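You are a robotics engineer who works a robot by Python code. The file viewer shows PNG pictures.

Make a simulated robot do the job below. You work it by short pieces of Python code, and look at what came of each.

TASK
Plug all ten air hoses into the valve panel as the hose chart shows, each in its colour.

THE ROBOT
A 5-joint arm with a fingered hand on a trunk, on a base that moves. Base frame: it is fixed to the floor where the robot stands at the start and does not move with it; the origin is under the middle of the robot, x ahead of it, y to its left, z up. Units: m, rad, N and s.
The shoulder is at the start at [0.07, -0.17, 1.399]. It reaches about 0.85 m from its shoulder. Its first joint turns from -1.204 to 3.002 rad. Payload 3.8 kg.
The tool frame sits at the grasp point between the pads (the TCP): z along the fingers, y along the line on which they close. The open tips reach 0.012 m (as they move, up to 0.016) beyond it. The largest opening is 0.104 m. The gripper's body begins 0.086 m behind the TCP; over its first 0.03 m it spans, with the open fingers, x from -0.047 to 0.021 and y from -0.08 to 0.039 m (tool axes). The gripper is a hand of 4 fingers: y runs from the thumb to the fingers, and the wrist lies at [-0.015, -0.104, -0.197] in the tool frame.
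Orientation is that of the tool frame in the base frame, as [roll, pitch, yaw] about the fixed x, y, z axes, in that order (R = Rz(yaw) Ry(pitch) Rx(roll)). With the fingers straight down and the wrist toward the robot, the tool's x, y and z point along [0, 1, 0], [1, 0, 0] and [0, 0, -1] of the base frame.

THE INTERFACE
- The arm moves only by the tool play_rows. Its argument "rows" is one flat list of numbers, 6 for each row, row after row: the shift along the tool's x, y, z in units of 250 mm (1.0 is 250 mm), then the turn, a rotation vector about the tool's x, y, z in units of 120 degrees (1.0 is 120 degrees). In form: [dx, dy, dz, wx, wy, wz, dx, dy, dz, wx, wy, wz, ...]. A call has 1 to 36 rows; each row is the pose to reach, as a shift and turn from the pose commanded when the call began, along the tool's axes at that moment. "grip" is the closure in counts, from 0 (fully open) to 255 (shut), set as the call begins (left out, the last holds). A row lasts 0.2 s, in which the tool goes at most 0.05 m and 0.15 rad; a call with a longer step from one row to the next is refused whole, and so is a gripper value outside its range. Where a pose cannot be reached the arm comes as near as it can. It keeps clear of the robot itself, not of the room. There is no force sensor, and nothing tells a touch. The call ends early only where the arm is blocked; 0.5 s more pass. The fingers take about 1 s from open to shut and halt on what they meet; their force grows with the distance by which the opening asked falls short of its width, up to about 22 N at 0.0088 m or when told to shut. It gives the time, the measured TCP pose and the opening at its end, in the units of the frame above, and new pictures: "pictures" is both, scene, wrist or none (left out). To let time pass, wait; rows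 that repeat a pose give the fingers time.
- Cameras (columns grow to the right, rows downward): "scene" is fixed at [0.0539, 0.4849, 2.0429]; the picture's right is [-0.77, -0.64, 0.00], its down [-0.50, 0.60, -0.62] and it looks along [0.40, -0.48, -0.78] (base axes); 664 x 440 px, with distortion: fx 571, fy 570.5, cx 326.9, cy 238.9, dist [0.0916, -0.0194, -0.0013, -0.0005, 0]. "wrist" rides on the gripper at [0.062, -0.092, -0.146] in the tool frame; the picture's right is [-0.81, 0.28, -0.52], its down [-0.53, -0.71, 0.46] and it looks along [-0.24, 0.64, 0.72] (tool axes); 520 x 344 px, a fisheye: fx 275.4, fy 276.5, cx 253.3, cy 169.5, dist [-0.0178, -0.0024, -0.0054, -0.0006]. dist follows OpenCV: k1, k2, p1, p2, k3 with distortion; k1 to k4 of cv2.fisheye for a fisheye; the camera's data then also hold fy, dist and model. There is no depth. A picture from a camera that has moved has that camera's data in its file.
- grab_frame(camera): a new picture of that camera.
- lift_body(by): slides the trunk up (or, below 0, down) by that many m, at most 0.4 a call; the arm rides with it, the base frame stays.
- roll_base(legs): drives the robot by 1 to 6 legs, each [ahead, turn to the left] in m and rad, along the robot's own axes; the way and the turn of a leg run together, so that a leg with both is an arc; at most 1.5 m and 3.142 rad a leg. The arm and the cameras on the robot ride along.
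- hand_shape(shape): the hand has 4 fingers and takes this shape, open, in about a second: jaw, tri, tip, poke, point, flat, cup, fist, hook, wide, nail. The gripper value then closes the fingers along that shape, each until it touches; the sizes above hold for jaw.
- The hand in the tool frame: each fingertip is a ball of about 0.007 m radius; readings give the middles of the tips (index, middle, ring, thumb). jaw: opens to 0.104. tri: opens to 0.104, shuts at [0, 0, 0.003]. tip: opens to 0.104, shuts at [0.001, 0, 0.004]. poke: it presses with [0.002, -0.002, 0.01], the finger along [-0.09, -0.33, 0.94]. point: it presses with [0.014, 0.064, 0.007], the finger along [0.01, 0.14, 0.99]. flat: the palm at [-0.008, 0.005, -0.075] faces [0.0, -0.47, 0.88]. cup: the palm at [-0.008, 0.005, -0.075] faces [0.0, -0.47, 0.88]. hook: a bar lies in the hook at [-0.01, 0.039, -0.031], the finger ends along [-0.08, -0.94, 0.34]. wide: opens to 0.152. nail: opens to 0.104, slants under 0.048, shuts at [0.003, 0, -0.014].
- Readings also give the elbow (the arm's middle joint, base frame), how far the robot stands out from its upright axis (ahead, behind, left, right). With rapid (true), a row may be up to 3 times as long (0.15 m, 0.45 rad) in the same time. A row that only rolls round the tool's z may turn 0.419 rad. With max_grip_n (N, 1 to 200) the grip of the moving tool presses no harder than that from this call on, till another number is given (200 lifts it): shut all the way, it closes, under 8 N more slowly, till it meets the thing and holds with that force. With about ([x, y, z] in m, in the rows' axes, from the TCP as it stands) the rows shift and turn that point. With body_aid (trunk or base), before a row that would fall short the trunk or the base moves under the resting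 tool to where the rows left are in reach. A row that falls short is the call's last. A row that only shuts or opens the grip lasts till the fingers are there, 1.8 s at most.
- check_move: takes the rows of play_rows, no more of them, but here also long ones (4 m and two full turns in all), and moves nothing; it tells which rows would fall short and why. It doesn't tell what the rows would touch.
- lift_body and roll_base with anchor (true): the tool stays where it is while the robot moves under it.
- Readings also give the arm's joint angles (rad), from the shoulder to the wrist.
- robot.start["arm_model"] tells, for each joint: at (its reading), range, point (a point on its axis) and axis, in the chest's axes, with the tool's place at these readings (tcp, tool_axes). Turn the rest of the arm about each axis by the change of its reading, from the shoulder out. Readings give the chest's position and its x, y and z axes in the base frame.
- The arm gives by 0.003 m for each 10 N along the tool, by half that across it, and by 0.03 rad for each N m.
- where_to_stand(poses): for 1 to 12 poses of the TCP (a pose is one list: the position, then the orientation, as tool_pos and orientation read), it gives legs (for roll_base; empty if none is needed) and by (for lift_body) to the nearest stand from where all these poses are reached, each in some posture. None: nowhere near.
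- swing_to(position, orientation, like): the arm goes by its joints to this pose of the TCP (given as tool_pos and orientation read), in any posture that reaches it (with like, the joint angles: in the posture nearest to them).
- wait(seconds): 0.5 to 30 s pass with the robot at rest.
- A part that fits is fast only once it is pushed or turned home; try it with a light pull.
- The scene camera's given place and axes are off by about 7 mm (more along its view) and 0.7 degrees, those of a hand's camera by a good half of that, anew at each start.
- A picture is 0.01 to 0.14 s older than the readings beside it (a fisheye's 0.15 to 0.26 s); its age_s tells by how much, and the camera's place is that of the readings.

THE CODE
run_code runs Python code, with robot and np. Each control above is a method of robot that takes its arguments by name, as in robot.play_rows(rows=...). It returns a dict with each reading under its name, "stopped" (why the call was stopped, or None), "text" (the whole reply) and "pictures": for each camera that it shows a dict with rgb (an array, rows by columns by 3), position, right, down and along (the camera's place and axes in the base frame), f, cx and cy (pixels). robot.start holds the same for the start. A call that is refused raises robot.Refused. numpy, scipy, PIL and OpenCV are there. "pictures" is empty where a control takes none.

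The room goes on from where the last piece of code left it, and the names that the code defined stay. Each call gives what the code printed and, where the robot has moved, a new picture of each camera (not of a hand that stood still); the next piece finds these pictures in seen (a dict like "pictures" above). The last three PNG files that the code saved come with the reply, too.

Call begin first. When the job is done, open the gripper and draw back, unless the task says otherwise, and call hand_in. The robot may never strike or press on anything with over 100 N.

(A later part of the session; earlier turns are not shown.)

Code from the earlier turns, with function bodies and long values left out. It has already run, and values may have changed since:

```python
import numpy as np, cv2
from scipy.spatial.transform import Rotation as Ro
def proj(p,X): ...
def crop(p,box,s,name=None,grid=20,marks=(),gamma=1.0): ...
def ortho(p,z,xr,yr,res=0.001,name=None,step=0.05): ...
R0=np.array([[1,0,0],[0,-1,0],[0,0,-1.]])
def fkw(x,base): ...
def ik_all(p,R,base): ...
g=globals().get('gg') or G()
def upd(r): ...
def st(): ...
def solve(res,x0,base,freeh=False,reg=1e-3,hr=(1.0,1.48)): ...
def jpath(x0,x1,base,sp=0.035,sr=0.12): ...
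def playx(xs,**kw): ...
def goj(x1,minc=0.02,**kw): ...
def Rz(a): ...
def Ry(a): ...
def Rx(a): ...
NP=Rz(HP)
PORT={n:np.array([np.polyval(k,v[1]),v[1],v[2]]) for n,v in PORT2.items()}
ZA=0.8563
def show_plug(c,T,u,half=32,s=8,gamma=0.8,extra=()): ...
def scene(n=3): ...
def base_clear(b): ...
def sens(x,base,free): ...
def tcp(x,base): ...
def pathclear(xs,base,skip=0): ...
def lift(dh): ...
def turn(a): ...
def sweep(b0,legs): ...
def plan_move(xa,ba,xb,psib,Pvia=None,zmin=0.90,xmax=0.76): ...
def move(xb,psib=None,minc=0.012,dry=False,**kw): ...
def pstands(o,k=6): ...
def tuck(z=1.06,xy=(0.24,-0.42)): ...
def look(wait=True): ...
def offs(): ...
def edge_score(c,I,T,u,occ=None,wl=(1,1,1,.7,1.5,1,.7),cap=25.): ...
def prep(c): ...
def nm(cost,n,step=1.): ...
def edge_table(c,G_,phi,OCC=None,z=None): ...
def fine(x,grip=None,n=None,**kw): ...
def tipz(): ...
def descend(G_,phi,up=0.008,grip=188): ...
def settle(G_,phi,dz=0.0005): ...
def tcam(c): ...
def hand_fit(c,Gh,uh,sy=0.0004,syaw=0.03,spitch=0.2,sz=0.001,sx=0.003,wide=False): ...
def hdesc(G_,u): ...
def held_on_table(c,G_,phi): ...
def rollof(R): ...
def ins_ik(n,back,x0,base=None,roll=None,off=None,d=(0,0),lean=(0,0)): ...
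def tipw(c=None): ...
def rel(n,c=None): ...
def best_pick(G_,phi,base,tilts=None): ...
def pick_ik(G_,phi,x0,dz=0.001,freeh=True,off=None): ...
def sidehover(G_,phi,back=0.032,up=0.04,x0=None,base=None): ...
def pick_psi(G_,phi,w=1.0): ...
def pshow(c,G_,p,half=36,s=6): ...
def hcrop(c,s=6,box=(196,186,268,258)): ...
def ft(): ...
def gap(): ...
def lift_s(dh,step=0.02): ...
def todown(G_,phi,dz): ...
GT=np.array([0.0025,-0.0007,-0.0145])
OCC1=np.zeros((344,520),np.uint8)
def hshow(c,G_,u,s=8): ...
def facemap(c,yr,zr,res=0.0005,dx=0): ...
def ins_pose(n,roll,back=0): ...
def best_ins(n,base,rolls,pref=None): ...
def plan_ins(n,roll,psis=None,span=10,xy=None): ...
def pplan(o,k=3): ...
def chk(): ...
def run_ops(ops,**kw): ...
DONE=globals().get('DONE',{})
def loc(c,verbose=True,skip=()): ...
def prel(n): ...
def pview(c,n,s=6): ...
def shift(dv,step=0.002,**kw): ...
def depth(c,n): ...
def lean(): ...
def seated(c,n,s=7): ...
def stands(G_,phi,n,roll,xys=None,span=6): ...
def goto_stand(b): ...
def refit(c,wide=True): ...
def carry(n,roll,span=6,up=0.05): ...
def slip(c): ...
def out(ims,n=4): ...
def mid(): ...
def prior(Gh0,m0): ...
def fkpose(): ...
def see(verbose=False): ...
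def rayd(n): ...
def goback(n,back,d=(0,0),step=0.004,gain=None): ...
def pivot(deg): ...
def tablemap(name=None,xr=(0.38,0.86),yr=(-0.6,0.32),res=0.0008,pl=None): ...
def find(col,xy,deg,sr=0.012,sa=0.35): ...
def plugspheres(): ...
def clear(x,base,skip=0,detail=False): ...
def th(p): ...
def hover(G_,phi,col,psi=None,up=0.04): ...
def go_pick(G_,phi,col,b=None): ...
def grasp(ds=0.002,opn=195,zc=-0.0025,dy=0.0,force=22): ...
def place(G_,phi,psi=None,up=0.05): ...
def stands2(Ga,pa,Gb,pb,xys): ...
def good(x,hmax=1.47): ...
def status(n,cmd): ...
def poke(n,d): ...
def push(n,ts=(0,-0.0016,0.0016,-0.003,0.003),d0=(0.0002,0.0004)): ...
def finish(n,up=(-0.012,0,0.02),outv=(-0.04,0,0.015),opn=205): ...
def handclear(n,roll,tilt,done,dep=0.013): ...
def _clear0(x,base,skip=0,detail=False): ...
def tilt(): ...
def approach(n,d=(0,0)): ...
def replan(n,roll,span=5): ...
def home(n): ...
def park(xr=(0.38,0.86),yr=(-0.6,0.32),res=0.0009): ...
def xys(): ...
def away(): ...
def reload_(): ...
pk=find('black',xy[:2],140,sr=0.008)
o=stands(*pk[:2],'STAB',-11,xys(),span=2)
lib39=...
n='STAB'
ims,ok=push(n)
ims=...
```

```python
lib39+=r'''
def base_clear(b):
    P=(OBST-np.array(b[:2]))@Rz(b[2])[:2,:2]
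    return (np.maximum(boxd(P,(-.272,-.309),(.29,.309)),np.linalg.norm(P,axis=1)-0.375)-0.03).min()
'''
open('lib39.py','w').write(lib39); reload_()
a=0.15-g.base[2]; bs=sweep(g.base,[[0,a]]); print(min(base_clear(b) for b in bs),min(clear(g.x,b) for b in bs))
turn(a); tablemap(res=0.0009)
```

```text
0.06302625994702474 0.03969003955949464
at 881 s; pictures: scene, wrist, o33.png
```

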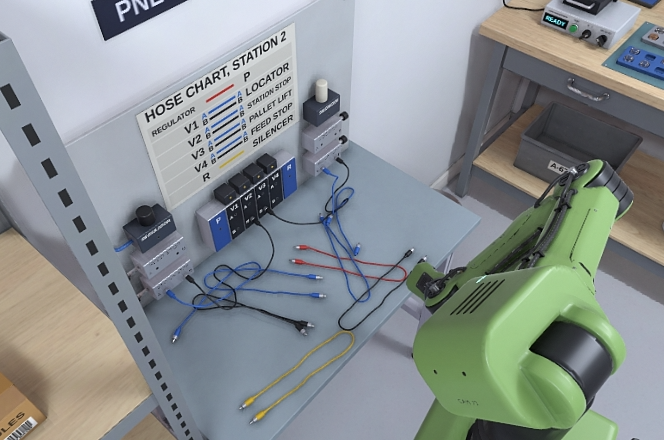

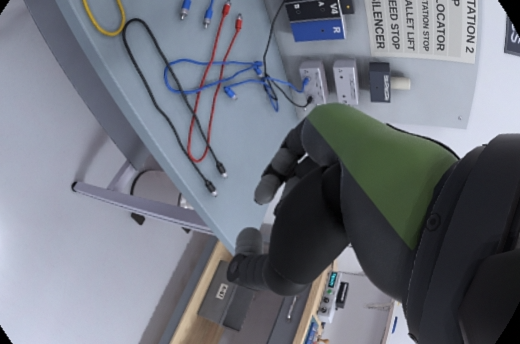

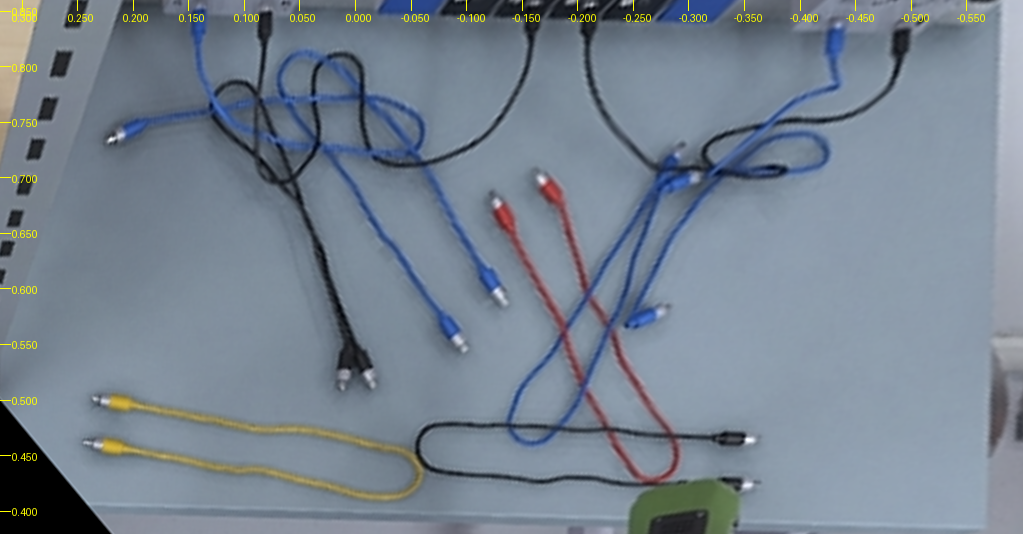

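```python
pa=find('black',(0.533,0.010),172,sr=0.002,sa=.15); pb=find('black',(0.534,-0.008),-152,sr=0.002,sa=.15)
o=stands(pb[0],np.radians(-152),'V4B',12,xys(),span=4); pstands(o,4)
ims=[go_pick(pb[0],np.radians(-152),'black',o[0][1])]; c=g.c
ims.append(ortho(c,ZA,(0.48,0.6),(-0.06,0.06),0.00025,step=0.01)); out(ims)
```

```text
black [0.5386 0.0013] 203
black [0.5386 0.0013] -157
2.96 [ 0.05 -0.22  1.05] 0.87 [-0.64  2.26  1.62  1.    1.76  1.02] [ 0.46  0.59  1.07 -1.64  2.31  1.39] 12
3.01 [ 0.09 -0.45  1.48] 1.22 [-0.67  2.14  1.34  0.98  1.98  1.02] [ 0.57  0.6   0.88 -1.73  2.56  1.38] 12
3.01 [ 0.05 -0.15  0.92] 0.74 [-0.7   2.28  1.69  0.97  1.62  1.06] [ 0.45  0.59  1.15 -1.66  2.2   1.37] 12
3.02 [ 0.09 -0.38  1.35] 1.09 [-0.69  2.15  1.54  0.86  1.88  1.06] [ 0.47  0.57  1.07 -1.76  2.51  1.39] 12
legs [[0.0, 0.85], [-0.54, 0.0], [0.0, -0.99], [0.35, 0.0], [0.0, 1.05]]
move altaltaltalttla clear 0.066 box [ 0.56 -0.2   0.94] [0.58 0.02 1.07]
plug [0.5476 0.0006 0.8563] -169.7 moved [ 9.  -0.7  0. ]
at 911 s; pictures: scene, wrist, o34.png
```

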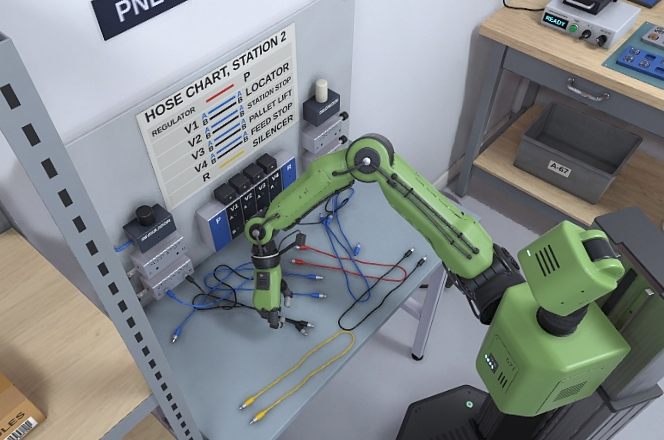

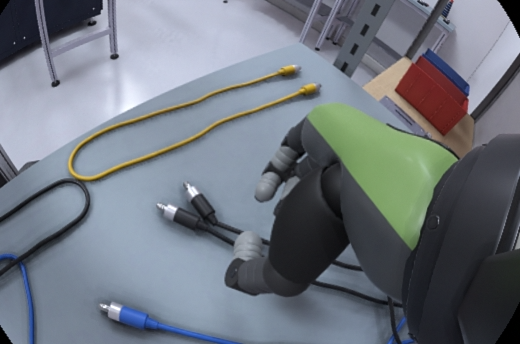

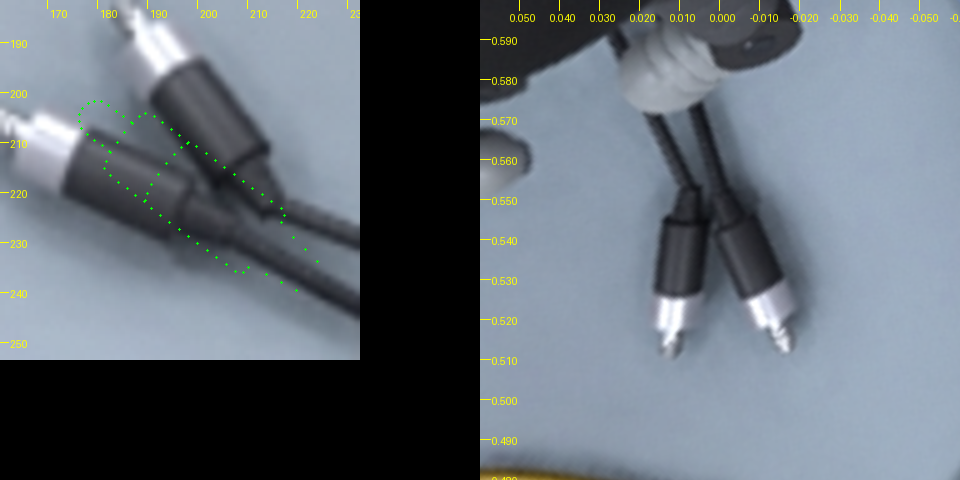

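```python
lib40=r'''
BC=np.array([0.0026,0.0003,0.0034])
def poke_ik(P,x0,off,Rref,w=8):
    dp,dR=off
    return solve(lambda p,R:np.r_[(p+dp+dR@R@BC-P)*1000,Ro.from_matrix(R@Rref.T).as_rotvec()*w],x0,g.base,reg=0.3)
def stroke(pts,z=0.860,zup=0.895,Rref=None,step=0.004):
    look(); off=offs(); Rref=fkw(g.x,g.base)[1] if Rref is None else Rref
    x=poke_ik(np.array([*pts[0],zup]),g.x,off,Rref)[0]; playx(jpath(g.x,x,g.base,.015,.08)); look(); off=offs()
    x=poke_ik(np.array([*pts[0],z+0.008]),g.x,off,Rref)[0]; playx(jpath(g.x,x,g.base,.008,.05)); look(); off=offs()
    W=[np.array([*pts[0],z+0.008])]+[np.array([*p,z]) for p in pts]+[np.array([*pts[-1],zup])]; xs=[]; x=g.x
    for a,b in zip(W[:-1],W[1:]):
        for t in np.linspace(0,1,int(np.ceil(np.linalg.norm(b-a)/step))+1)[1:]: x=poke_ik(a+(b-a)*t,x,off,Rref)[0]; xs.append(x)
    cl=min(clear(v,g.base,4) for v in xs); zz=[np.degrees(np.arccos(-fkw(v,g.base)[1][2,2])) for v in xs]; print('stroke clear %.3f lean %.0f..%.0f'%(cl,min(zz),max(zz)))
    if cl<0.005: raise Exception('stroke clear')
    playx(xs)
'''
open('lib40.py','w').write(lib40); exec(lib40)
lift(0.035); upd(robot.hand_shape(shape='poke')); upd(robot.play_rows(rows=[0]*6,grip=255)); print(g.r['fingertips']); lift(-0.015)
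stroke([(0.509,-0.002),(0.517,0.0),(0.535,0.011),(0.546,0.018),(0.549,0.052)])
lift(0.03); upd(robot.hand_shape(shape='nail')); upd(robot.play_rows(rows=[0]*6,grip=190))
goj(sidehover(np.array([0.535,0.005,ZA]),np.radians(-157),back=0.06,up=0.07),0.01); c=look(); out([ortho(c,ZA,(0.47,0.62),(-0.06,0.11),0.0003,step=0.01)])
```

```text
[[0.0023, 0.0008, 0.0033], [-0.009, -0.0033, -0.0476], [-0.0256, -0.0069, -0.0554], [0.0062, -0.0026, -0.0401]]
stroke clear 0.056 lean 12..21
at 932 s; pictures: scene, wrist, o35.png
```

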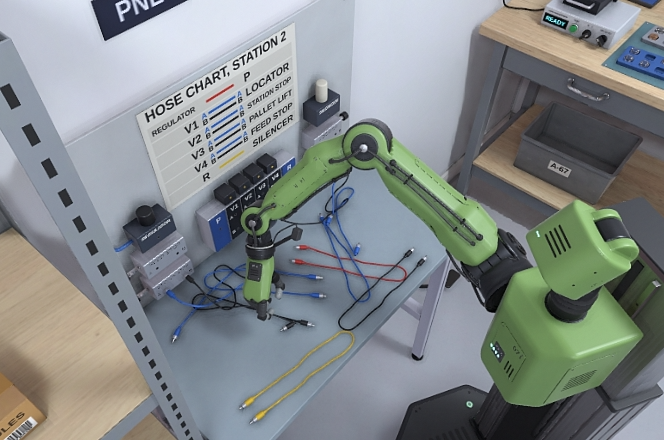

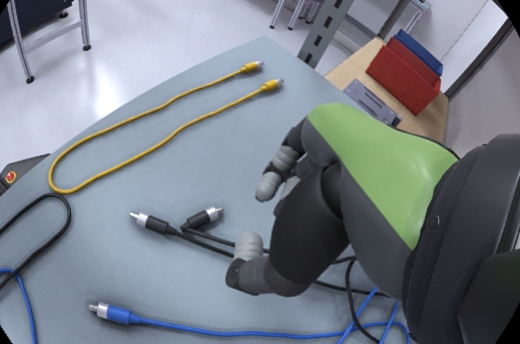

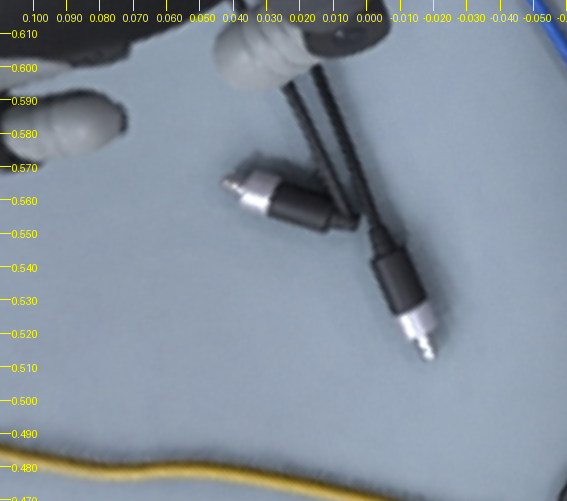

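```python
g.tilt=17; pk=(np.array([0.535,-0.0095,ZA]),np.radians(-157),'black')
ims=[go_pick(*pk,g.base)]; ims+=grasp(ds=0.001); out(ims)
```

```text
move lala clear 0.118 box [0.57 0.   0.98] [0.59 0.03 1.08]
plug [ 0.5379 -0.0084  0.8563] -155.9 moved [2.9 1.1 0. ]
refit [-0.4 -1.   0. ] -0.3
down [-0.  -0.   0.   0.1  1.8 -0.1] [0.8574, 0.8585]
shut idx [  3.3   9.  -13.1] th [  2.5 -11.9 -16.5] gap 21.2 G [  2.9  -3.  -14.1] tilt 15.1 yaw 0.1 tip [28.  -2.9 -7.3]
priors [  4.3  -3.9 -12.8] [  4.3  -3.4 -10.8]
up idx [  5.3   8.6 -12.4] th [  3.3 -13.3 -14.6] gap 22.1 G [  3.2  -3.6 -12.4] tilt 20.4 yaw -0.1 tip [27.5 -3.6 -3.3]
at 952 s; pictures: scene, wrist, o36.png
```

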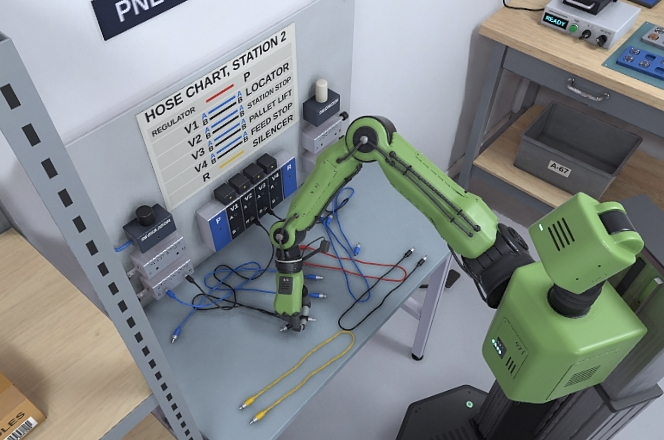

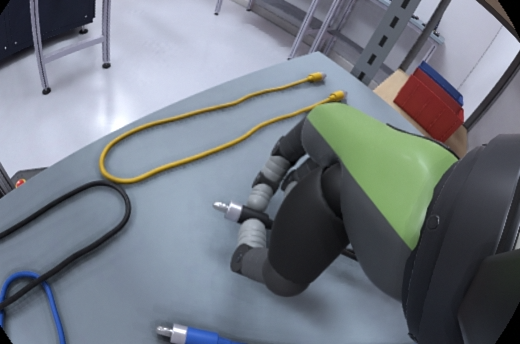

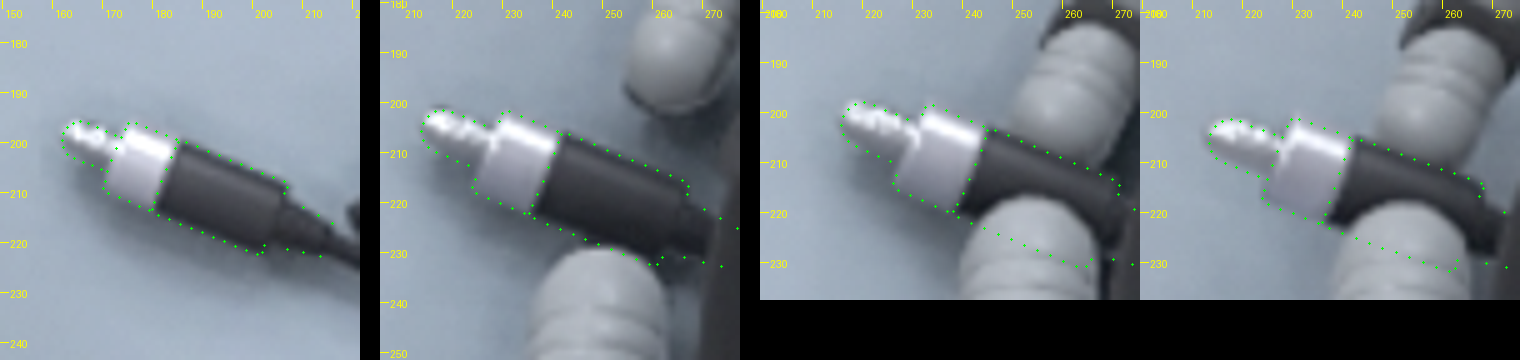

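```python
lib41=r'''
def soft_ik(P,x0,base,w=15):
    Rr=fkw(x0,base)[1]
    return solve(lambda p,R:np.r_[(p+R@GT-P)*1000,Ro.from_matrix(R@Rr.T).as_rotvec()*w],x0,base,reg=0.3)[0]
def carry(n,roll,span=6,up=0.05,back=0.07,over=0.05):
    g.sp,g.sr=0.022,0.09; o=plan_ins(n,roll,span=span); pplan(o,1)
    if not o: raise Exception('no insertion plan')
    g.plan=o[0]; xp=o[0][3]; b=np.r_[g.base[:2],o[0][1]]; P=tcp(xp,b)
    xw=soft_ik(np.array([P[0]-back,P[1],max(P[2]+over*(P[2]<1.05),0.985)]),xp,b)
    if up>0:
        want=0.95-tcp(g.x,g.base)[2]; dh=min(want,1.485-g.x[5]); lift(dh); chk()
        if want-dh>0.01: goj(soft_ik(tcp(g.x,g.base)+[0,0,want-dh],g.x,g.base),0.005)
    move(xw,b[2],zmin=0.935,xmax=0.70); xp=np.r_[xp[:5],g.x[5]]
    xp,e,r=ins_ik(n,0.05,xp); xs=jpath(g.x,xp,g.base,0.015,0.07)
    if pathclear(xs,g.base)<0.008: raise Exception('no way in')
    playx(xs); chk()
    upd(robot.play_rows(rows=[0]*6,grip=255,max_grip_n=200)); c=see(True); im=refit(c); prel(n); return [im]
'''
open('lib41.py','w').write(lib41)
def reload_():
    for i in (30,31,35,36,38,39,41): exec(globals()['lib%d'%i],globals())
reload_()
n='V4B'; ims=toport(n,12); out(ims)
```

```text
0.96 0.87 [ 0.4574  0.5616  0.9531 -1.5545  2.3014  1.4253] (10, 12.0, 12.7, 0.013)
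move tlatlatlatlatla clear 0.092 box [ 0.54 -0.21  0.95] [ 0.66 -0.02  1.03]
loc ['R', 'V2A', 'V3A', 'V4A', 'V4B'] shift [-0.9 -1.   0.4] res [0.  0.  0.1 0.1 0.2]
hand G [  3.3  -4.  -11.2] tilt 7.7 yaw -1.4 tip [29.  -4.6 -7.7]
tip mm [-50.4   3.4   3.7] axis deg [0.  8.6] idx [  4.3   7.2 -14.3] th [  3.7 -12.1 -14.6] gap 19.3
final roll 10.7 clear 0.009 err 0.00 elbow 0.73
loc: no ports
hand G [  3.3  -3.9 -11.2] tilt 6.1 yaw -0.3 tip [29.1 -4.1 -8.4]
tip mm [-28.1  -0.2   0.3] axis deg [-1.6  1.5] idx [  4.2   8.  -14.3] th [  3.7 -12.1 -14.6] gap 20.1
loc: no ports
hand G [  3.3  -3.9 -11.1] tilt 4.9 yaw -0.0 tip [29.2 -3.9 -8.8]
tip mm [-13.3  -0.4  -0.1] axis deg [-0.6  1.2] idx [  4.4   6.9 -13.8] th [  3.7 -12.1 -14.6] gap 19.0
loc: no ports
tip mm [-4.4 -1.4  0.4] axis deg [-0.1  0. ] idx [  4.4   6.9 -13.8] th [  3.7 -12.1 -14.6] gap 19.0
at 984 s; pictures: scene, wrist, o37.png
```

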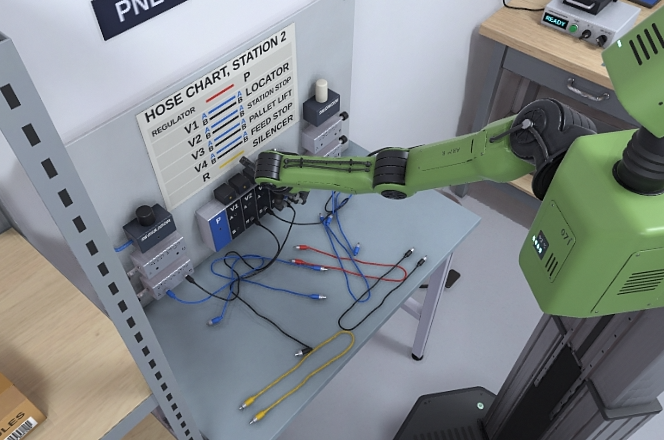

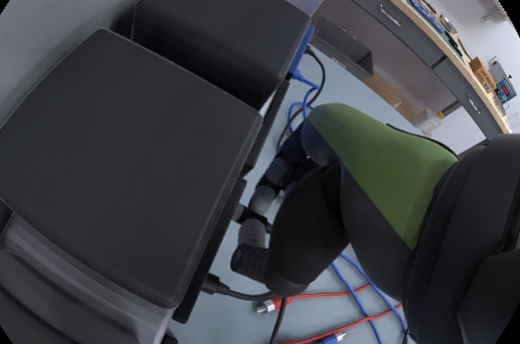

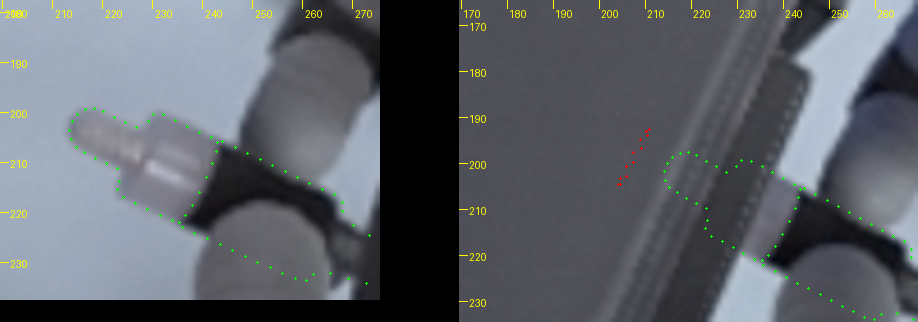

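```python
g.l0=lean(); goback(n,0.002,(0.0005,0.0004),step=.002); c=see(); prel(n); print(clear(ins_ik(n,-0.003,g.x,off=offs())[0],g.base,detail=True).round(3))
shift((0.005,0,0)); g.cmd=0.003; c,dep,s=status(n,g.cmd)
pivot(15); c,dep,s=status(n,g.cmd); ims=[pview(c,n,5)]; G_,u_=hand_fit(c,g.G0,g.uh,wide=True,syaw=0.04); print(hdesc(G_,u_)); ims.append(hshow(c,G_,u_,6)); out(ims)
```

```text
tip mm [-2.4  0.6  0.3] axis deg [ 0.4 -0.2] idx [  4.6   8.  -14.3] th [  3.7 -12.1 -14.6] gap 20.1
[0.016 0.016 0.015 0.014 0.015 0.046 0.009 0.008 0.01  0.009 0.016 0.049 0.007 0.263 0.206 0.124 0.397]
cmd 3.0 hand [3.1 0.7 1.2] est 0.3 side 0.0 depth 2.8 lean 0.3 gap 20.1
pivot roll 10.2 -> 13.2
cmd 3.0 hand [2.  0.5 1.4] slip 0.8 side -0.5 depth 1.2 lean 0.1 gap 21.3
G [  2.1  -4.1 -10.6] tilt 21.9 yaw 2.3 tip [26.3 -3.  -0.9]
at 989 s; pictures: scene, wrist, o38.png
```

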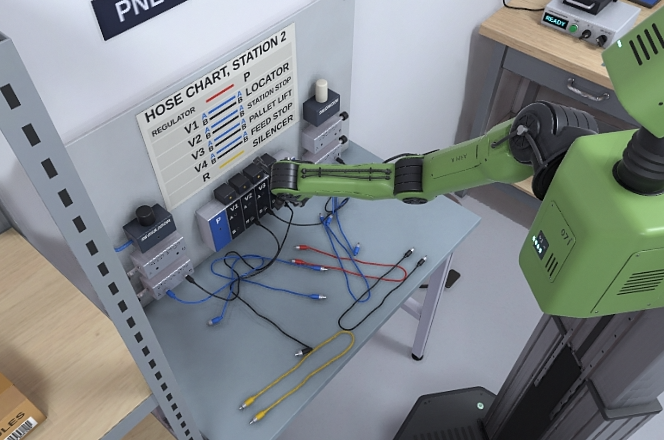

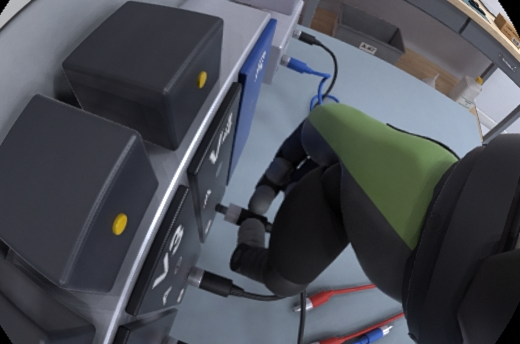

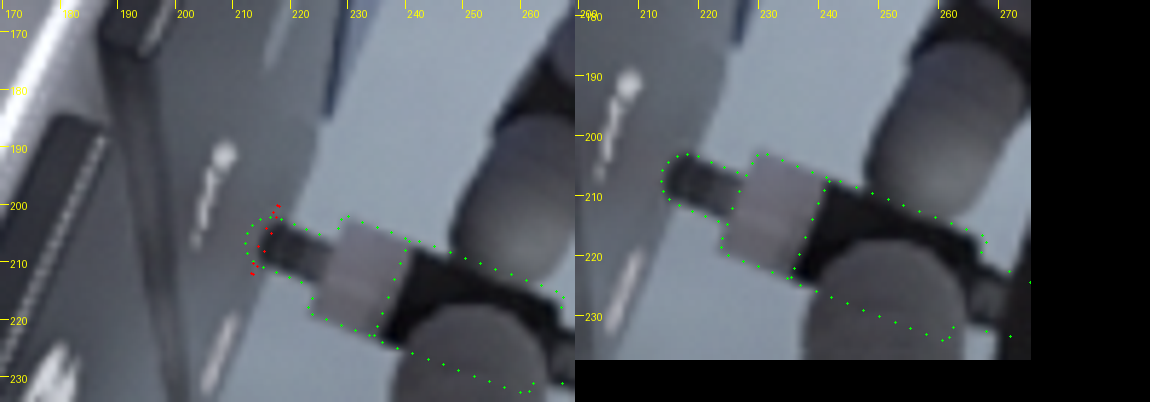

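```python
g.u0=g.uh.copy(); g.cmd=0.002; c,ok=home(n); ims=[pview(c,n,4)]
if ok: ims+=finish(n)
out(ims)
if n in DONE: park()
```

```text
cmd 5.0 hand [ 3.2 -0.   0.4] slip 3.0 side 3.0 depth 0.2 lean 0.5 gap 19.3
NOT ENTERED
at 991 s; pictures: scene, wrist, o39.png
```

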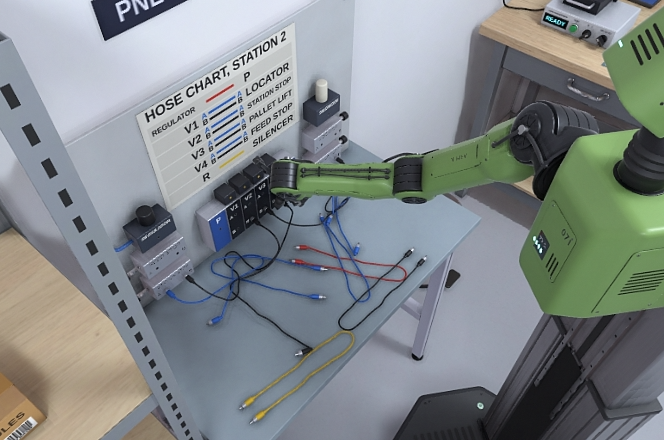

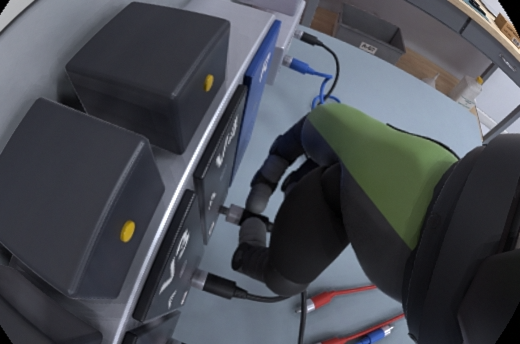

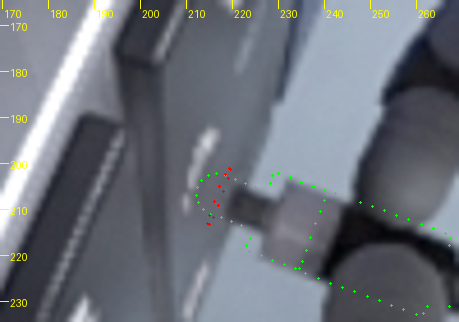

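```python
shift((-0.02,0,0),step=.004); c=see(True); ims=[refit(c)]; prel(n)
ims+=approach(n); i2,ok=push(n); ims+=i2
if ok: ims+=finish(n)
out(ims,3)
```

```text
loc ['V3A', 'V4A', 'V4B'] shift [-0.2 -0.6 -0.3] res [0.1 0.1 0.1]
hand G [  3.1  -4.3 -10.4] tilt 20.1 yaw 0.0 tip [27.5 -4.3 -1.4]
tip mm [-14.    0.3  -0.4] axis deg [ 0.2 -0.5] idx [  5.    8.4 -13.3] th [  4.4 -13.3 -14.5] gap 21.7
final roll 13.8 clear 0.014 err 0.00 elbow 0.98
loc ['R', 'V2A', 'V3A', 'V4A', 'V4B'] shift [ 0.  -0.2  0.1] res [0.  0.  0.1 0.1 0.2]
hand G [  3.3  -4.3 -10.2] tilt 20.0 yaw 0.1 tip [27.7 -4.3 -1.4]
tip mm [-27.5   0.4  -0.3] axis deg [ 0.1 -0.1] idx [  5.    8.4 -13.3] th [  4.4 -13.3 -14.5] gap 21.7
loc ['V3A', 'V4A', 'V4B'] shift [0.  0.3 0.4] res [0.  0.1 0.2]
hand G [  3.1  -4.3 -10.4] tilt 20.4 yaw -0.5 tip [27.5 -4.5 -1.3]
tip mm [-14.4   0.4   0.8] axis deg [0.7 0. ] idx [  5.    8.4 -13.3] th [  4.4 -13.3 -14.5] gap 21.7
loc ['V3A', 'V4A'] shift [ 0.3 -0.6 -0.7] res [0.1 0. ]
tip mm [-4.4 -0.1 -1.1] axis deg [-0.  -0.2] idx [  5.    8.4 -13.3] th [  4.4 -13.3 -14.5] gap 21.7
cmd 3.8 hand [4.3 0.3 0.8] slip 4.5 side 3.0 depth -0.2 lean 0.3 gap 21.3
not entered at 0
Traceback (most recent call last):
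  File "code115", line 3, in <module>
    ims+=approach(n); i2,ok=push(n); ims+=i2
                            ~~~~^^^
Exception: plug lost, gap 0.0098 at [ 0.7711 -0.2063  0.9313]
at 1002 s; pictures: scene, wrist
```

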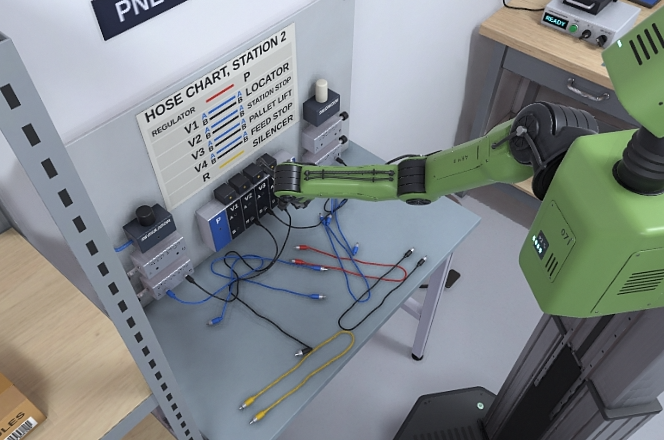

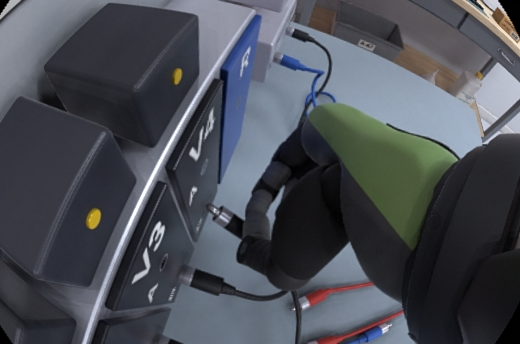

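```python
c=see(True); print(ft()); S=scene()
out([crop(c,(180,170,300,290),6,gamma=.55,grid=10,marks=[(*proj(c,PORT[n]),'red')]),crop(S,(255,180,325,250),10,gamma=.6,grid=10,marks=[(*proj(S,PORT[n]),'red')])])
```

```text
loc ['V3A', 'V4A'] shift [ 0.2 -0.  -0.7] res [0.1 0.1]
idx [  5.6   2.7 -13.5] th [  1.5  -5.8 -16.1] gap 9.8
at 1002 s; pictures: scene, wrist, o40.png
```

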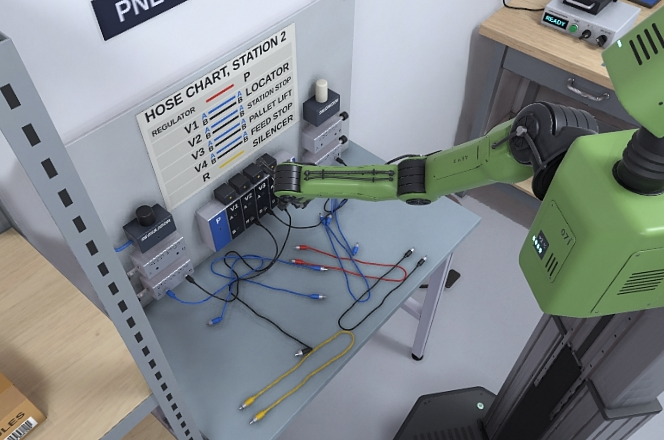

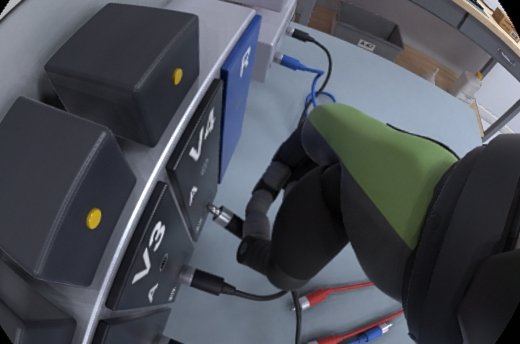

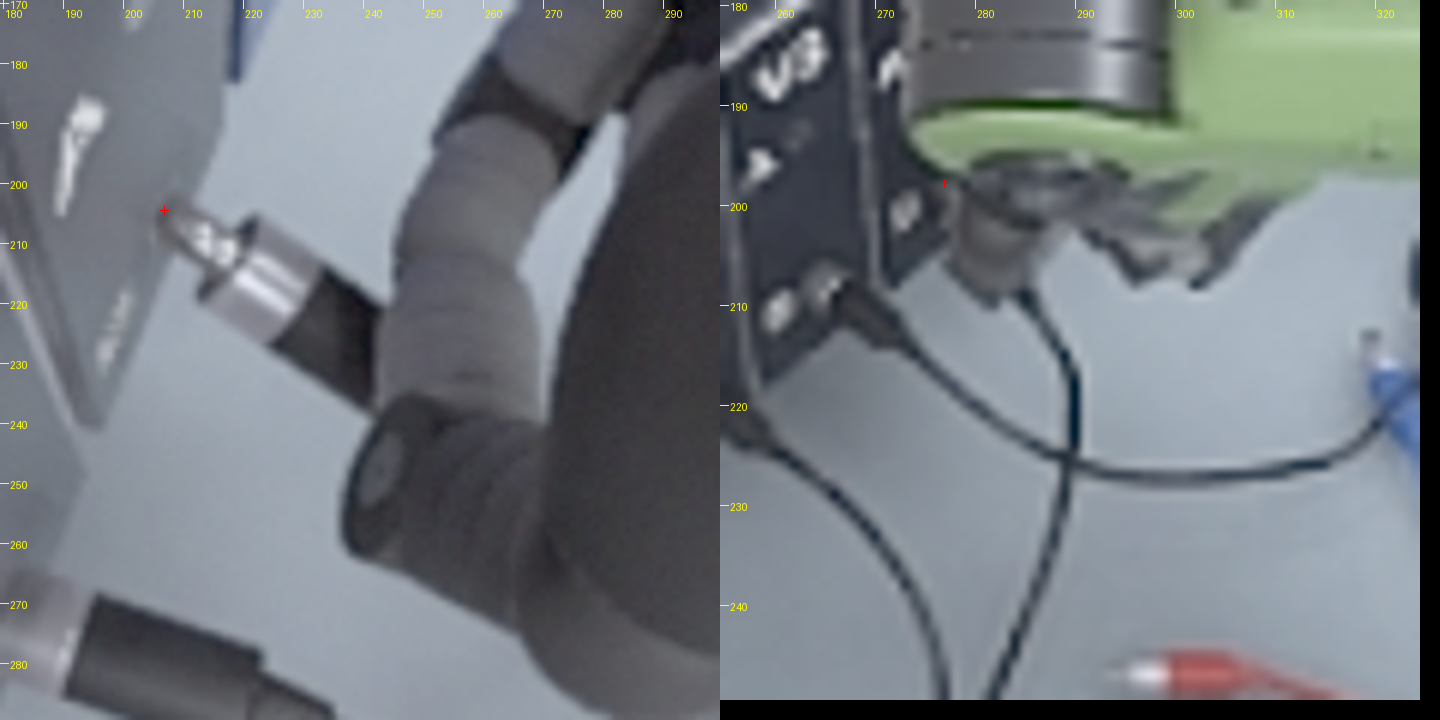

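```python
OCC3=np.zeros((344,520),np.uint8); cv2.fillPoly(OCC3,[np.array([(304,113),(520,125),(520,344),(232,344),(234,245),(240,236),(242,205),(252,185),(282,130)])],1)
def port_fit(c,n,OCC,v0s,sp=0.0012):
    I=prep(c)
    def f(v):
        u=NP@Rz(v[3]*.04)@Ry(-v[4]*.04)@np.array([1.,0,0]); return PORT[n]+NP@(np.array([0.001,0,0])+v[:3]*.0005),u
    def cost(v):
        T,u=f(v); s,a,L=edge_score(c,I,T,u,wl=(1,1,1,.5,1.6,1,.5),cap=18.); a=np.clip(a.round().astype(int),0,[519,343])
        return -(s*(OCC[a[:,1],a[:,0]]==0)).sum()+6*((v[:3]*.0005/sp)**2).sum()
    R_=[]
    for v0 in v0s:
        v0=np.array(v0,float); v=v0+nm(lambda q:cost(q+v0),5); v=v+nm(lambda q:cost(q+v),5,.5); R_.append((cost(v),v))
    R_.sort(key=lambda a:a[0])
    for k,v in R_[:5]: print(round(k),(v[:3]*.5).round(1),np.degrees(v[3:]*.04).round(1))
    return f(R_[0][1])
T,u=port_fit(c,n,OCC3,[(-1,0,0,y,p) for y in(-8,-4,0,4) for p in (0,5,10,15)])
out([show_plug(c,T,u,half=36,s=8,gamma=.55),show_plug(S,T,u,half=24,s=12,gamma=.55)]); print('G in tool',(c['tR'].T@(T-.026*u-c['tp'])*1000).round(1))
```

```text
-878 [-0.7  0.1 -0. ] [-7.2 31. ]
-878 [-0.7  0.1 -0. ] [-7.1 30.9]
-878 [-0.7  0.2  0.1] [-6.9 31.1]
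-863 [-1.  -0.1  0.2] [-7.4 34.7]
-859 [-0.5 -0.3 -0.9] [-8.4 28.7]
G in tool [ 5.5 -4.2  4.6]
at 1002 s; pictures: o41.png
```

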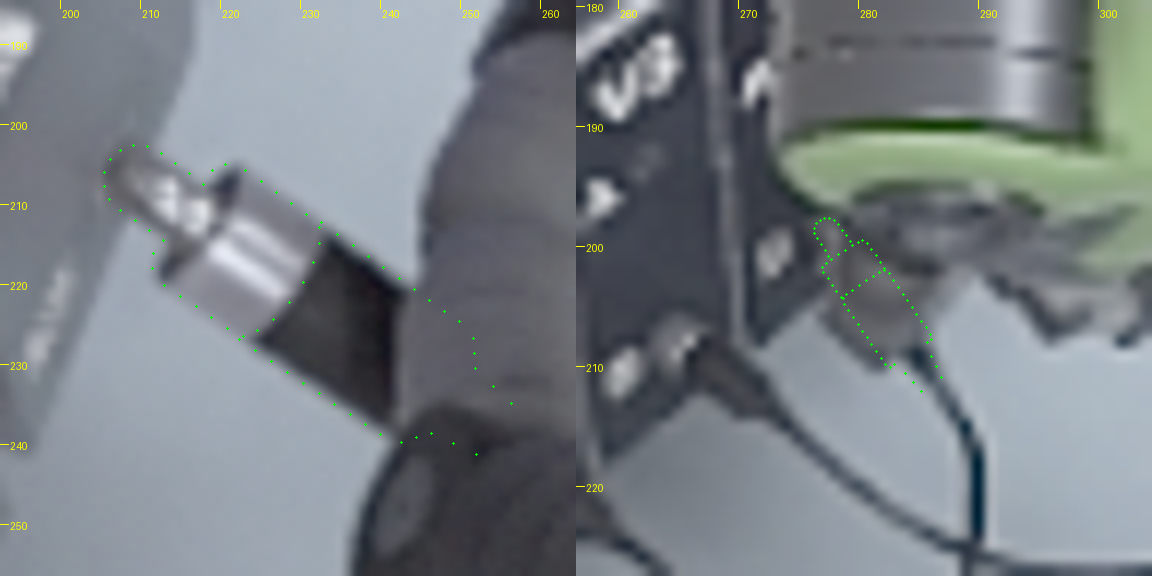

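```python
cA=c; TA,uA=T.copy(),u.copy()
shift((-0.015,0,0.02),step=.005); shift((-0.03,0,0.015),step=.008); upd(robot.play_rows(rows=[0]*6,grip=197)); cB=see(True)
T,u=port_fit(cB,n,OCC1,[(-1,0,0,y,p) for y in(-6,-2) for p in (10,14)])
def air_pose(T,u,trel,roll,deep=0.0015,s=0.027):
    R=Rz(np.arctan2(u[1],u[0]))@Ry(-np.arcsin(u[2]))@Rx(np.radians(roll))@Ry(-np.radians(trel))@R0
    upv=R@np.array([np.sin(np.radians(trel)),0,-np.cos(np.radians(trel))])
    return T-s*u-deep*upv-R@GT,R,upv
o=[]
for trel in (10,16):
  for roll in (22,26,30,34):
    p,R,upv=air_pose(T,u,trel,roll)
    for psi in np.radians(np.arange(10,90,1)):
        b=np.r_[g.base[:2],psi]
        for x in ik_all(p,R,b):
            if good(x): o.append((trel,roll,round(psi,2),x.round(2),round(clear(x,b),3),round(sens(x,b,R[:,1])[1],1)))
for a in o: print(a)
out([show_plug(cB,T,u,half=36,s=8,gamma=.55)]); st()
```

```text
0, np.float64(0.86), array([ 0.15,  0.62,  1.45, -1.36,  2.7 ,  1.36]), np.float64(0.004), np.float64(2.7))
(10, 30, np.float64(0.87), array([ 0.13,  0.63,  1.41, -1.32,  2.73,  1.38]), np.float64(0.005), np.float64(2.6))
(10, 30, np.float64(0.89), array([ 0.12,  0.63,  1.39, -1.3 ,  2.75,  1.38]), np.float64(0.002), np.float64(2.5))
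(10, 30, np.float64(0.91), array([ 0.09,  0.64,  1.34, -1.24,  2.78,  1.4 ]), np.float64(0.005), np.float64(2.4))
(10, 30, np.float64(0.93), array([ 0.08,  0.64,  1.31, -1.21,  2.8 ,  1.41]), np.float64(0.003), np.float64(2.4))
(10, 30, np.float64(0.94), array([ 0.07,  0.65,  1.28, -1.19,  2.82,  1.42]), np.float64(0.002), np.float64(2.3))
(10, 30, np.float64(0.96), array([ 0.06,  0.65,  1.25, -1.15,  2.84,  1.43]), np.float64(0.001), np.float64(2.3))
(10, 30, np.float64(0.98), array([ 0.05,  0.65,  1.21, -1.12,  2.86,  1.44]), np.float64(0.001), np.float64(2.2))
(10, 30, np.float64(0.99), array([ 0.04,  0.65,  1.18, -1.08,  2.88,  1.45]), np.float64(0.002), np.float64(2.2))
(10, 30, np.float64(1.01), array([ 0.03,  0.66,  1.14, -1.04,  2.9 ,  1.46]), np.float64(0.004), np.float64(2.1))
(10, 30, np.float64(1.03), array([ 0.03,  0.66,  1.12, -1.04,  2.91,  1.46]), np.float64(-0.001), np.float64(2.1))
(10, 34, np.float64(0.66), array([ 0.5 ,  0.51,  1.73, -1.79,  2.37,  1.18]), np.float64(0.007), np.float64(4.4))
(10, 34, np.float64(0.68), array([ 0.41,  0.52,  1.69, -1.67,  2.43,  1.23]), np.float64(0.007), np.float64(3.8))
(10, 34, np.float64(0.7), array([ 0.36,  0.53,  1.65, -1.59,  2.47,  1.25]), np.float64(0.007), np.float64(3.5))
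(10, 34, np.float64(0.72), array([ 0.31,  0.53,  1.61, -1.53,  2.5 ,  1.28]), np.float64(0.007), np.float64(3.3))
(10, 34, np.float64(0.73), array([ 0.28,  0.54,  1.57, -1.48,  2.53,  1.3 ]), np.float64(0.006), np.float64(3.1))
(10, 34, np.float64(0.75), array([ 0.25,  0.55,  1.54, -1.42,  2.57,  1.32]), np.float64(0.006), np.float64(2.9))
(10, 34, np.float64(0.77), array([ 0.23,  0.56,  1.51, -1.38,  2.59,  1.34]), np.float64(0.005), np.float64(2.8))
(10, 34, np.float64(0.79), array([ 0.21,  0.56,  1.47, -1.34,  2.62,  1.35]), np.float64(0.004), np.float64(2.7))
(10, 34, np.float64(0.8), array([ 0.19,  0.57,  1.44, -1.29,  2.64,  1.36]), np.float64(0.004), np.float64(2.6))
(10, 34, np.float64(0.82), array([ 0.16,  0.58,  1.4 , -1.24,  2.67,  1.38]), np.float64(0.006), np.float64(2.5))
(10, 34, np.float64(0.84), array([ 0.15,  0.58,  1.37, -1.22,  2.69,  1.39]), np.float64(0.003), np.float64(2.4))
(10, 34, np.float64(0.86), array([ 0.12,  0.59,  1.33, -1.16,  2.72,  1.4 ]), np.float64(0.006), np.float64(2.3))
(10, 34, np.float64(0.87), array([ 0.12,  0.6 ,  1.3 , -1.13,  2.74,  1.42]), np.float64(0.005), np.float64(2.3))
(10, 34, np.float64(0.89), array([ 0.1 ,  0.6 ,  1.27, -1.1 ,  2.76,  1.42]), np.float64(0.005), np.float64(2.2))
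(10, 34, np.float64(0.91), array([ 0.09,  0.61,  1.23, -1.07,  2.78,  1.44]), np.float64(0.005), np.float64(2.2))
(10, 34, np.float64(0.93), array([ 0.08,  0.61,  1.2 , -1.03,  2.81,  1.44]), np.float64(0.006), np.float64(2.1))
(10, 34, np.float64(0.94), array([ 0.09,  0.62,  1.18, -1.03,  2.82,  1.45]), np.float64(0.001), np.float64(2.1))
(10, 34, np.float64(0.96), array([ 0.07,  0.62,  1.14, -0.99,  2.84,  1.46]), np.float64(0.002), np.float64(2.0))
(16, 22, np.float64(0.87), array([ 0.32,  0.78,  1.79, -1.92,  2.64,  1.18]), np.float64(0.001), np.float64(4.7))
(16, 22, np.float64(0.89), array([ 0.25,  0.78,  1.75, -1.84,  2.7 ,  1.21]), np.float64(0.001), np.float64(4.2))
(16, 22, np.float64(0.91), array([ 0.18,  0.78,  1.71, -1.76,  2.76,  1.24]), np.float64(0.002), np.float64(3.8))
(16, 22, np.float64(0.93), array([ 0.14,  0.78,  1.68, -1.72,  2.8 ,  1.26]), np.float64(0.0), np.float64(3.6))
(16, 22, np.float64(0.94), array([ 0.1 ,  0.78,  1.65, -1.67,  2.84,  1.28]), np.float64(0.0), np.float64(3.4))
(16, 22, np.float64(0.96), array([ 0.06,  0.78,  1.61, -1.61,  2.88,  1.3 ]), np.float64(0.002), np.float64(3.2))
(16, 22, np.float64(0.98), array([ 0.04,  0.79,  1.57, -1.58,  2.91,  1.32]), np.float64(0.001), np.float64(3.1))
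(16, 26, np.float64(0.82), array([ 0.37,  0.73,  1.81, -1.88,  2.59,  1.16]), np.float64(0.004), np.float64(4.5))
(16, 26, np.float64(0.84), array([ 0.29,  0.73,  1.78, -1.81,  2.65,  1.2 ]), np.float64(0.003), np.float64(4.0))
(16, 26, np.float64(0.86), array([ 0.23,  0.74,  1.74, -1.73,  2.71,  1.23]), np.float64(0.003), np.float64(3.7))
(16, 26, np.float64(0.87), array([ 0.19,  0.74,  1.71, -1.69,  2.75,  1.25]), np.float64(0.002), np.float64(3.5))
(16, 26, np.float64(0.89), array([ 0.15,  0.74,  1.68, -1.64,  2.79,  1.27]), np.float64(0.001), np.float64(3.3))
(16, 26, np.float64(0.91), array([ 0.1 ,  0.75,  1.64, -1.58,  2.83,  1.29]), np.float64(0.003), np.float64(3.1))
(16, 26, np.float64(0.93), array([ 0.08,  0.75,  1.61, -1.54,  2.86,  1.3 ]), np.float64(0.002), np.float64(3.0))
(16, 26, np.float64(0.94), array([ 0.05,  0.76,  1.58, -1.5 ,  2.89,  1.32]), np.float64(0.002), np.float64(2.9))
(16, 26, np.float64(0.96), array([ 0.02,  0.76,  1.55, -1.46,  2.93,  1.34]), np.float64(0.003), np.float64(2.7))
(16, 30, np.float64(0.77), array([ 0.41,  0.67,  1.82, -1.84,  2.54,  1.16]), np.float64(0.005), np.float64(4.3))
(16, 30, np.float64(0.79), array([ 0.32,  0.67,  1.78, -1.75,  2.61,  1.2 ]), np.float64(0.006), np.float64(3.8))
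(16, 30, np.float64(0.8), array([ 0.27,  0.68,  1.75, -1.69,  2.66,  1.23]), np.float64(0.005), np.float64(3.5))
(16, 30, np.float64(0.82), array([ 0.21,  0.69,  1.72, -1.62,  2.71,  1.25]), np.float64(0.005), np.float64(3.3))
(16, 30, np.float64(0.84), array([ 0.19,  0.7 ,  1.69, -1.59,  2.74,  1.26]), np.float64(0.003), np.float64(3.2))
(16, 30, np.float64(0.86), array([ 0.14,  0.7 ,  1.66, -1.53,  2.78,  1.28]), np.float64(0.004), np.float64(3.0))
(16, 30, np.float64(0.87), array([ 0.11,  0.71,  1.63, -1.49,  2.81,  1.3 ]), np.float64(0.003), np.float64(2.9))
(16, 30, np.float64(0.89), array([ 0.08,  0.72,  1.6 , -1.45,  2.84,  1.32]), np.float64(0.004), np.float64(2.7))
(16, 30, np.float64(0.91), array([ 0.05,  0.72,  1.57, -1.41,  2.88,  1.33]), np.float64(0.005), np.float64(2.6))
(16, 30, np.float64(0.93), array([ 0.04,  0.73,  1.55, -1.39,  2.9 ,  1.34]), np.float64(0.003), np.float64(2.6))
(16, 30, np.float64(0.94), array([ 0.02,  0.73,  1.53, -1.36,  2.93,  1.35]), np.float64(0.001), np.float64(2.5))
(16, 34, np.float64(0.72), array([ 0.42,  0.6 ,  1.8 , -1.76,  2.52,  1.17]), np.float64(0.005), np.float64(3.9))
(16, 34, np.float64(0.73), array([ 0.36,  0.61,  1.78, -1.69,  2.56,  1.2 ]), np.float64(0.006), np.float64(3.6))
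(16, 34, np.float64(0.75), array([ 0.29,  0.62,  1.74, -1.61,  2.62,  1.23]), np.float64(0.007), np.float64(3.3))
(16, 34, np.float64(0.77), array([ 0.25,  0.63,  1.72, -1.56,  2.65,  1.25]), np.float64(0.006), np.float64(3.1))
(16, 34, np.float64(0.79), array([ 0.2 ,  0.64,  1.68, -1.51,  2.69,  1.27]), np.float64(0.007), np.float64(3.0))
(16, 34, np.float64(0.8), array([ 0.18,  0.65,  1.66, -1.47,  2.73,  1.28]), np.float64(0.006), np.float64(2.8))
(16, 34, np.float64(0.82), array([ 0.15,  0.66,  1.63, -1.43,  2.76,  1.3 ]), np.float64(0.005), np.float64(2.7))
(16, 34, np.float64(0.84), array([ 0.11,  0.67,  1.6 , -1.39,  2.79,  1.32]), np.float64(0.006), np.float64(2.6))
(16, 34, np.float64(0.86), array([ 0.1 ,  0.67,  1.59, -1.37,  2.81,  1.32]), np.float64(0.004), np.float64(2.6))
(16, 34, np.float64(0.87), array([ 0.06,  0.68,  1.55, -1.31,  2.85,  1.34]), np.float64(0.006), np.float64(2.4))
(16, 34, np.float64(0.89), array([ 0.05,  0.69,  1.53, -1.29,  2.88,  1.35]), np.float64(0.005), np.float64(2.4))
(16, 34, np.float64(0.91), array([ 0.03,  0.7 ,  1.51, -1.26,  2.9 ,  1.36]), np.float64(0.004), np.float64(2.3))
(16, 34, np.float64(0.93), array([ 0.01,  0.7 ,  1.48, -1.23,  2.93,  1.37]), np.float64(0.004), np.float64(2.3))
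p [ 0.7263 -0.2047  0.9668] rpy [-168.8  -19.9   -6.1] x [ 0.25    0.572   1.405  -1.81    2.442   1.4253] base [ 0.0546 -0.2278  0.874 ] w 0.0236
at 1007 s; pictures: scene, wrist, o42.png
```

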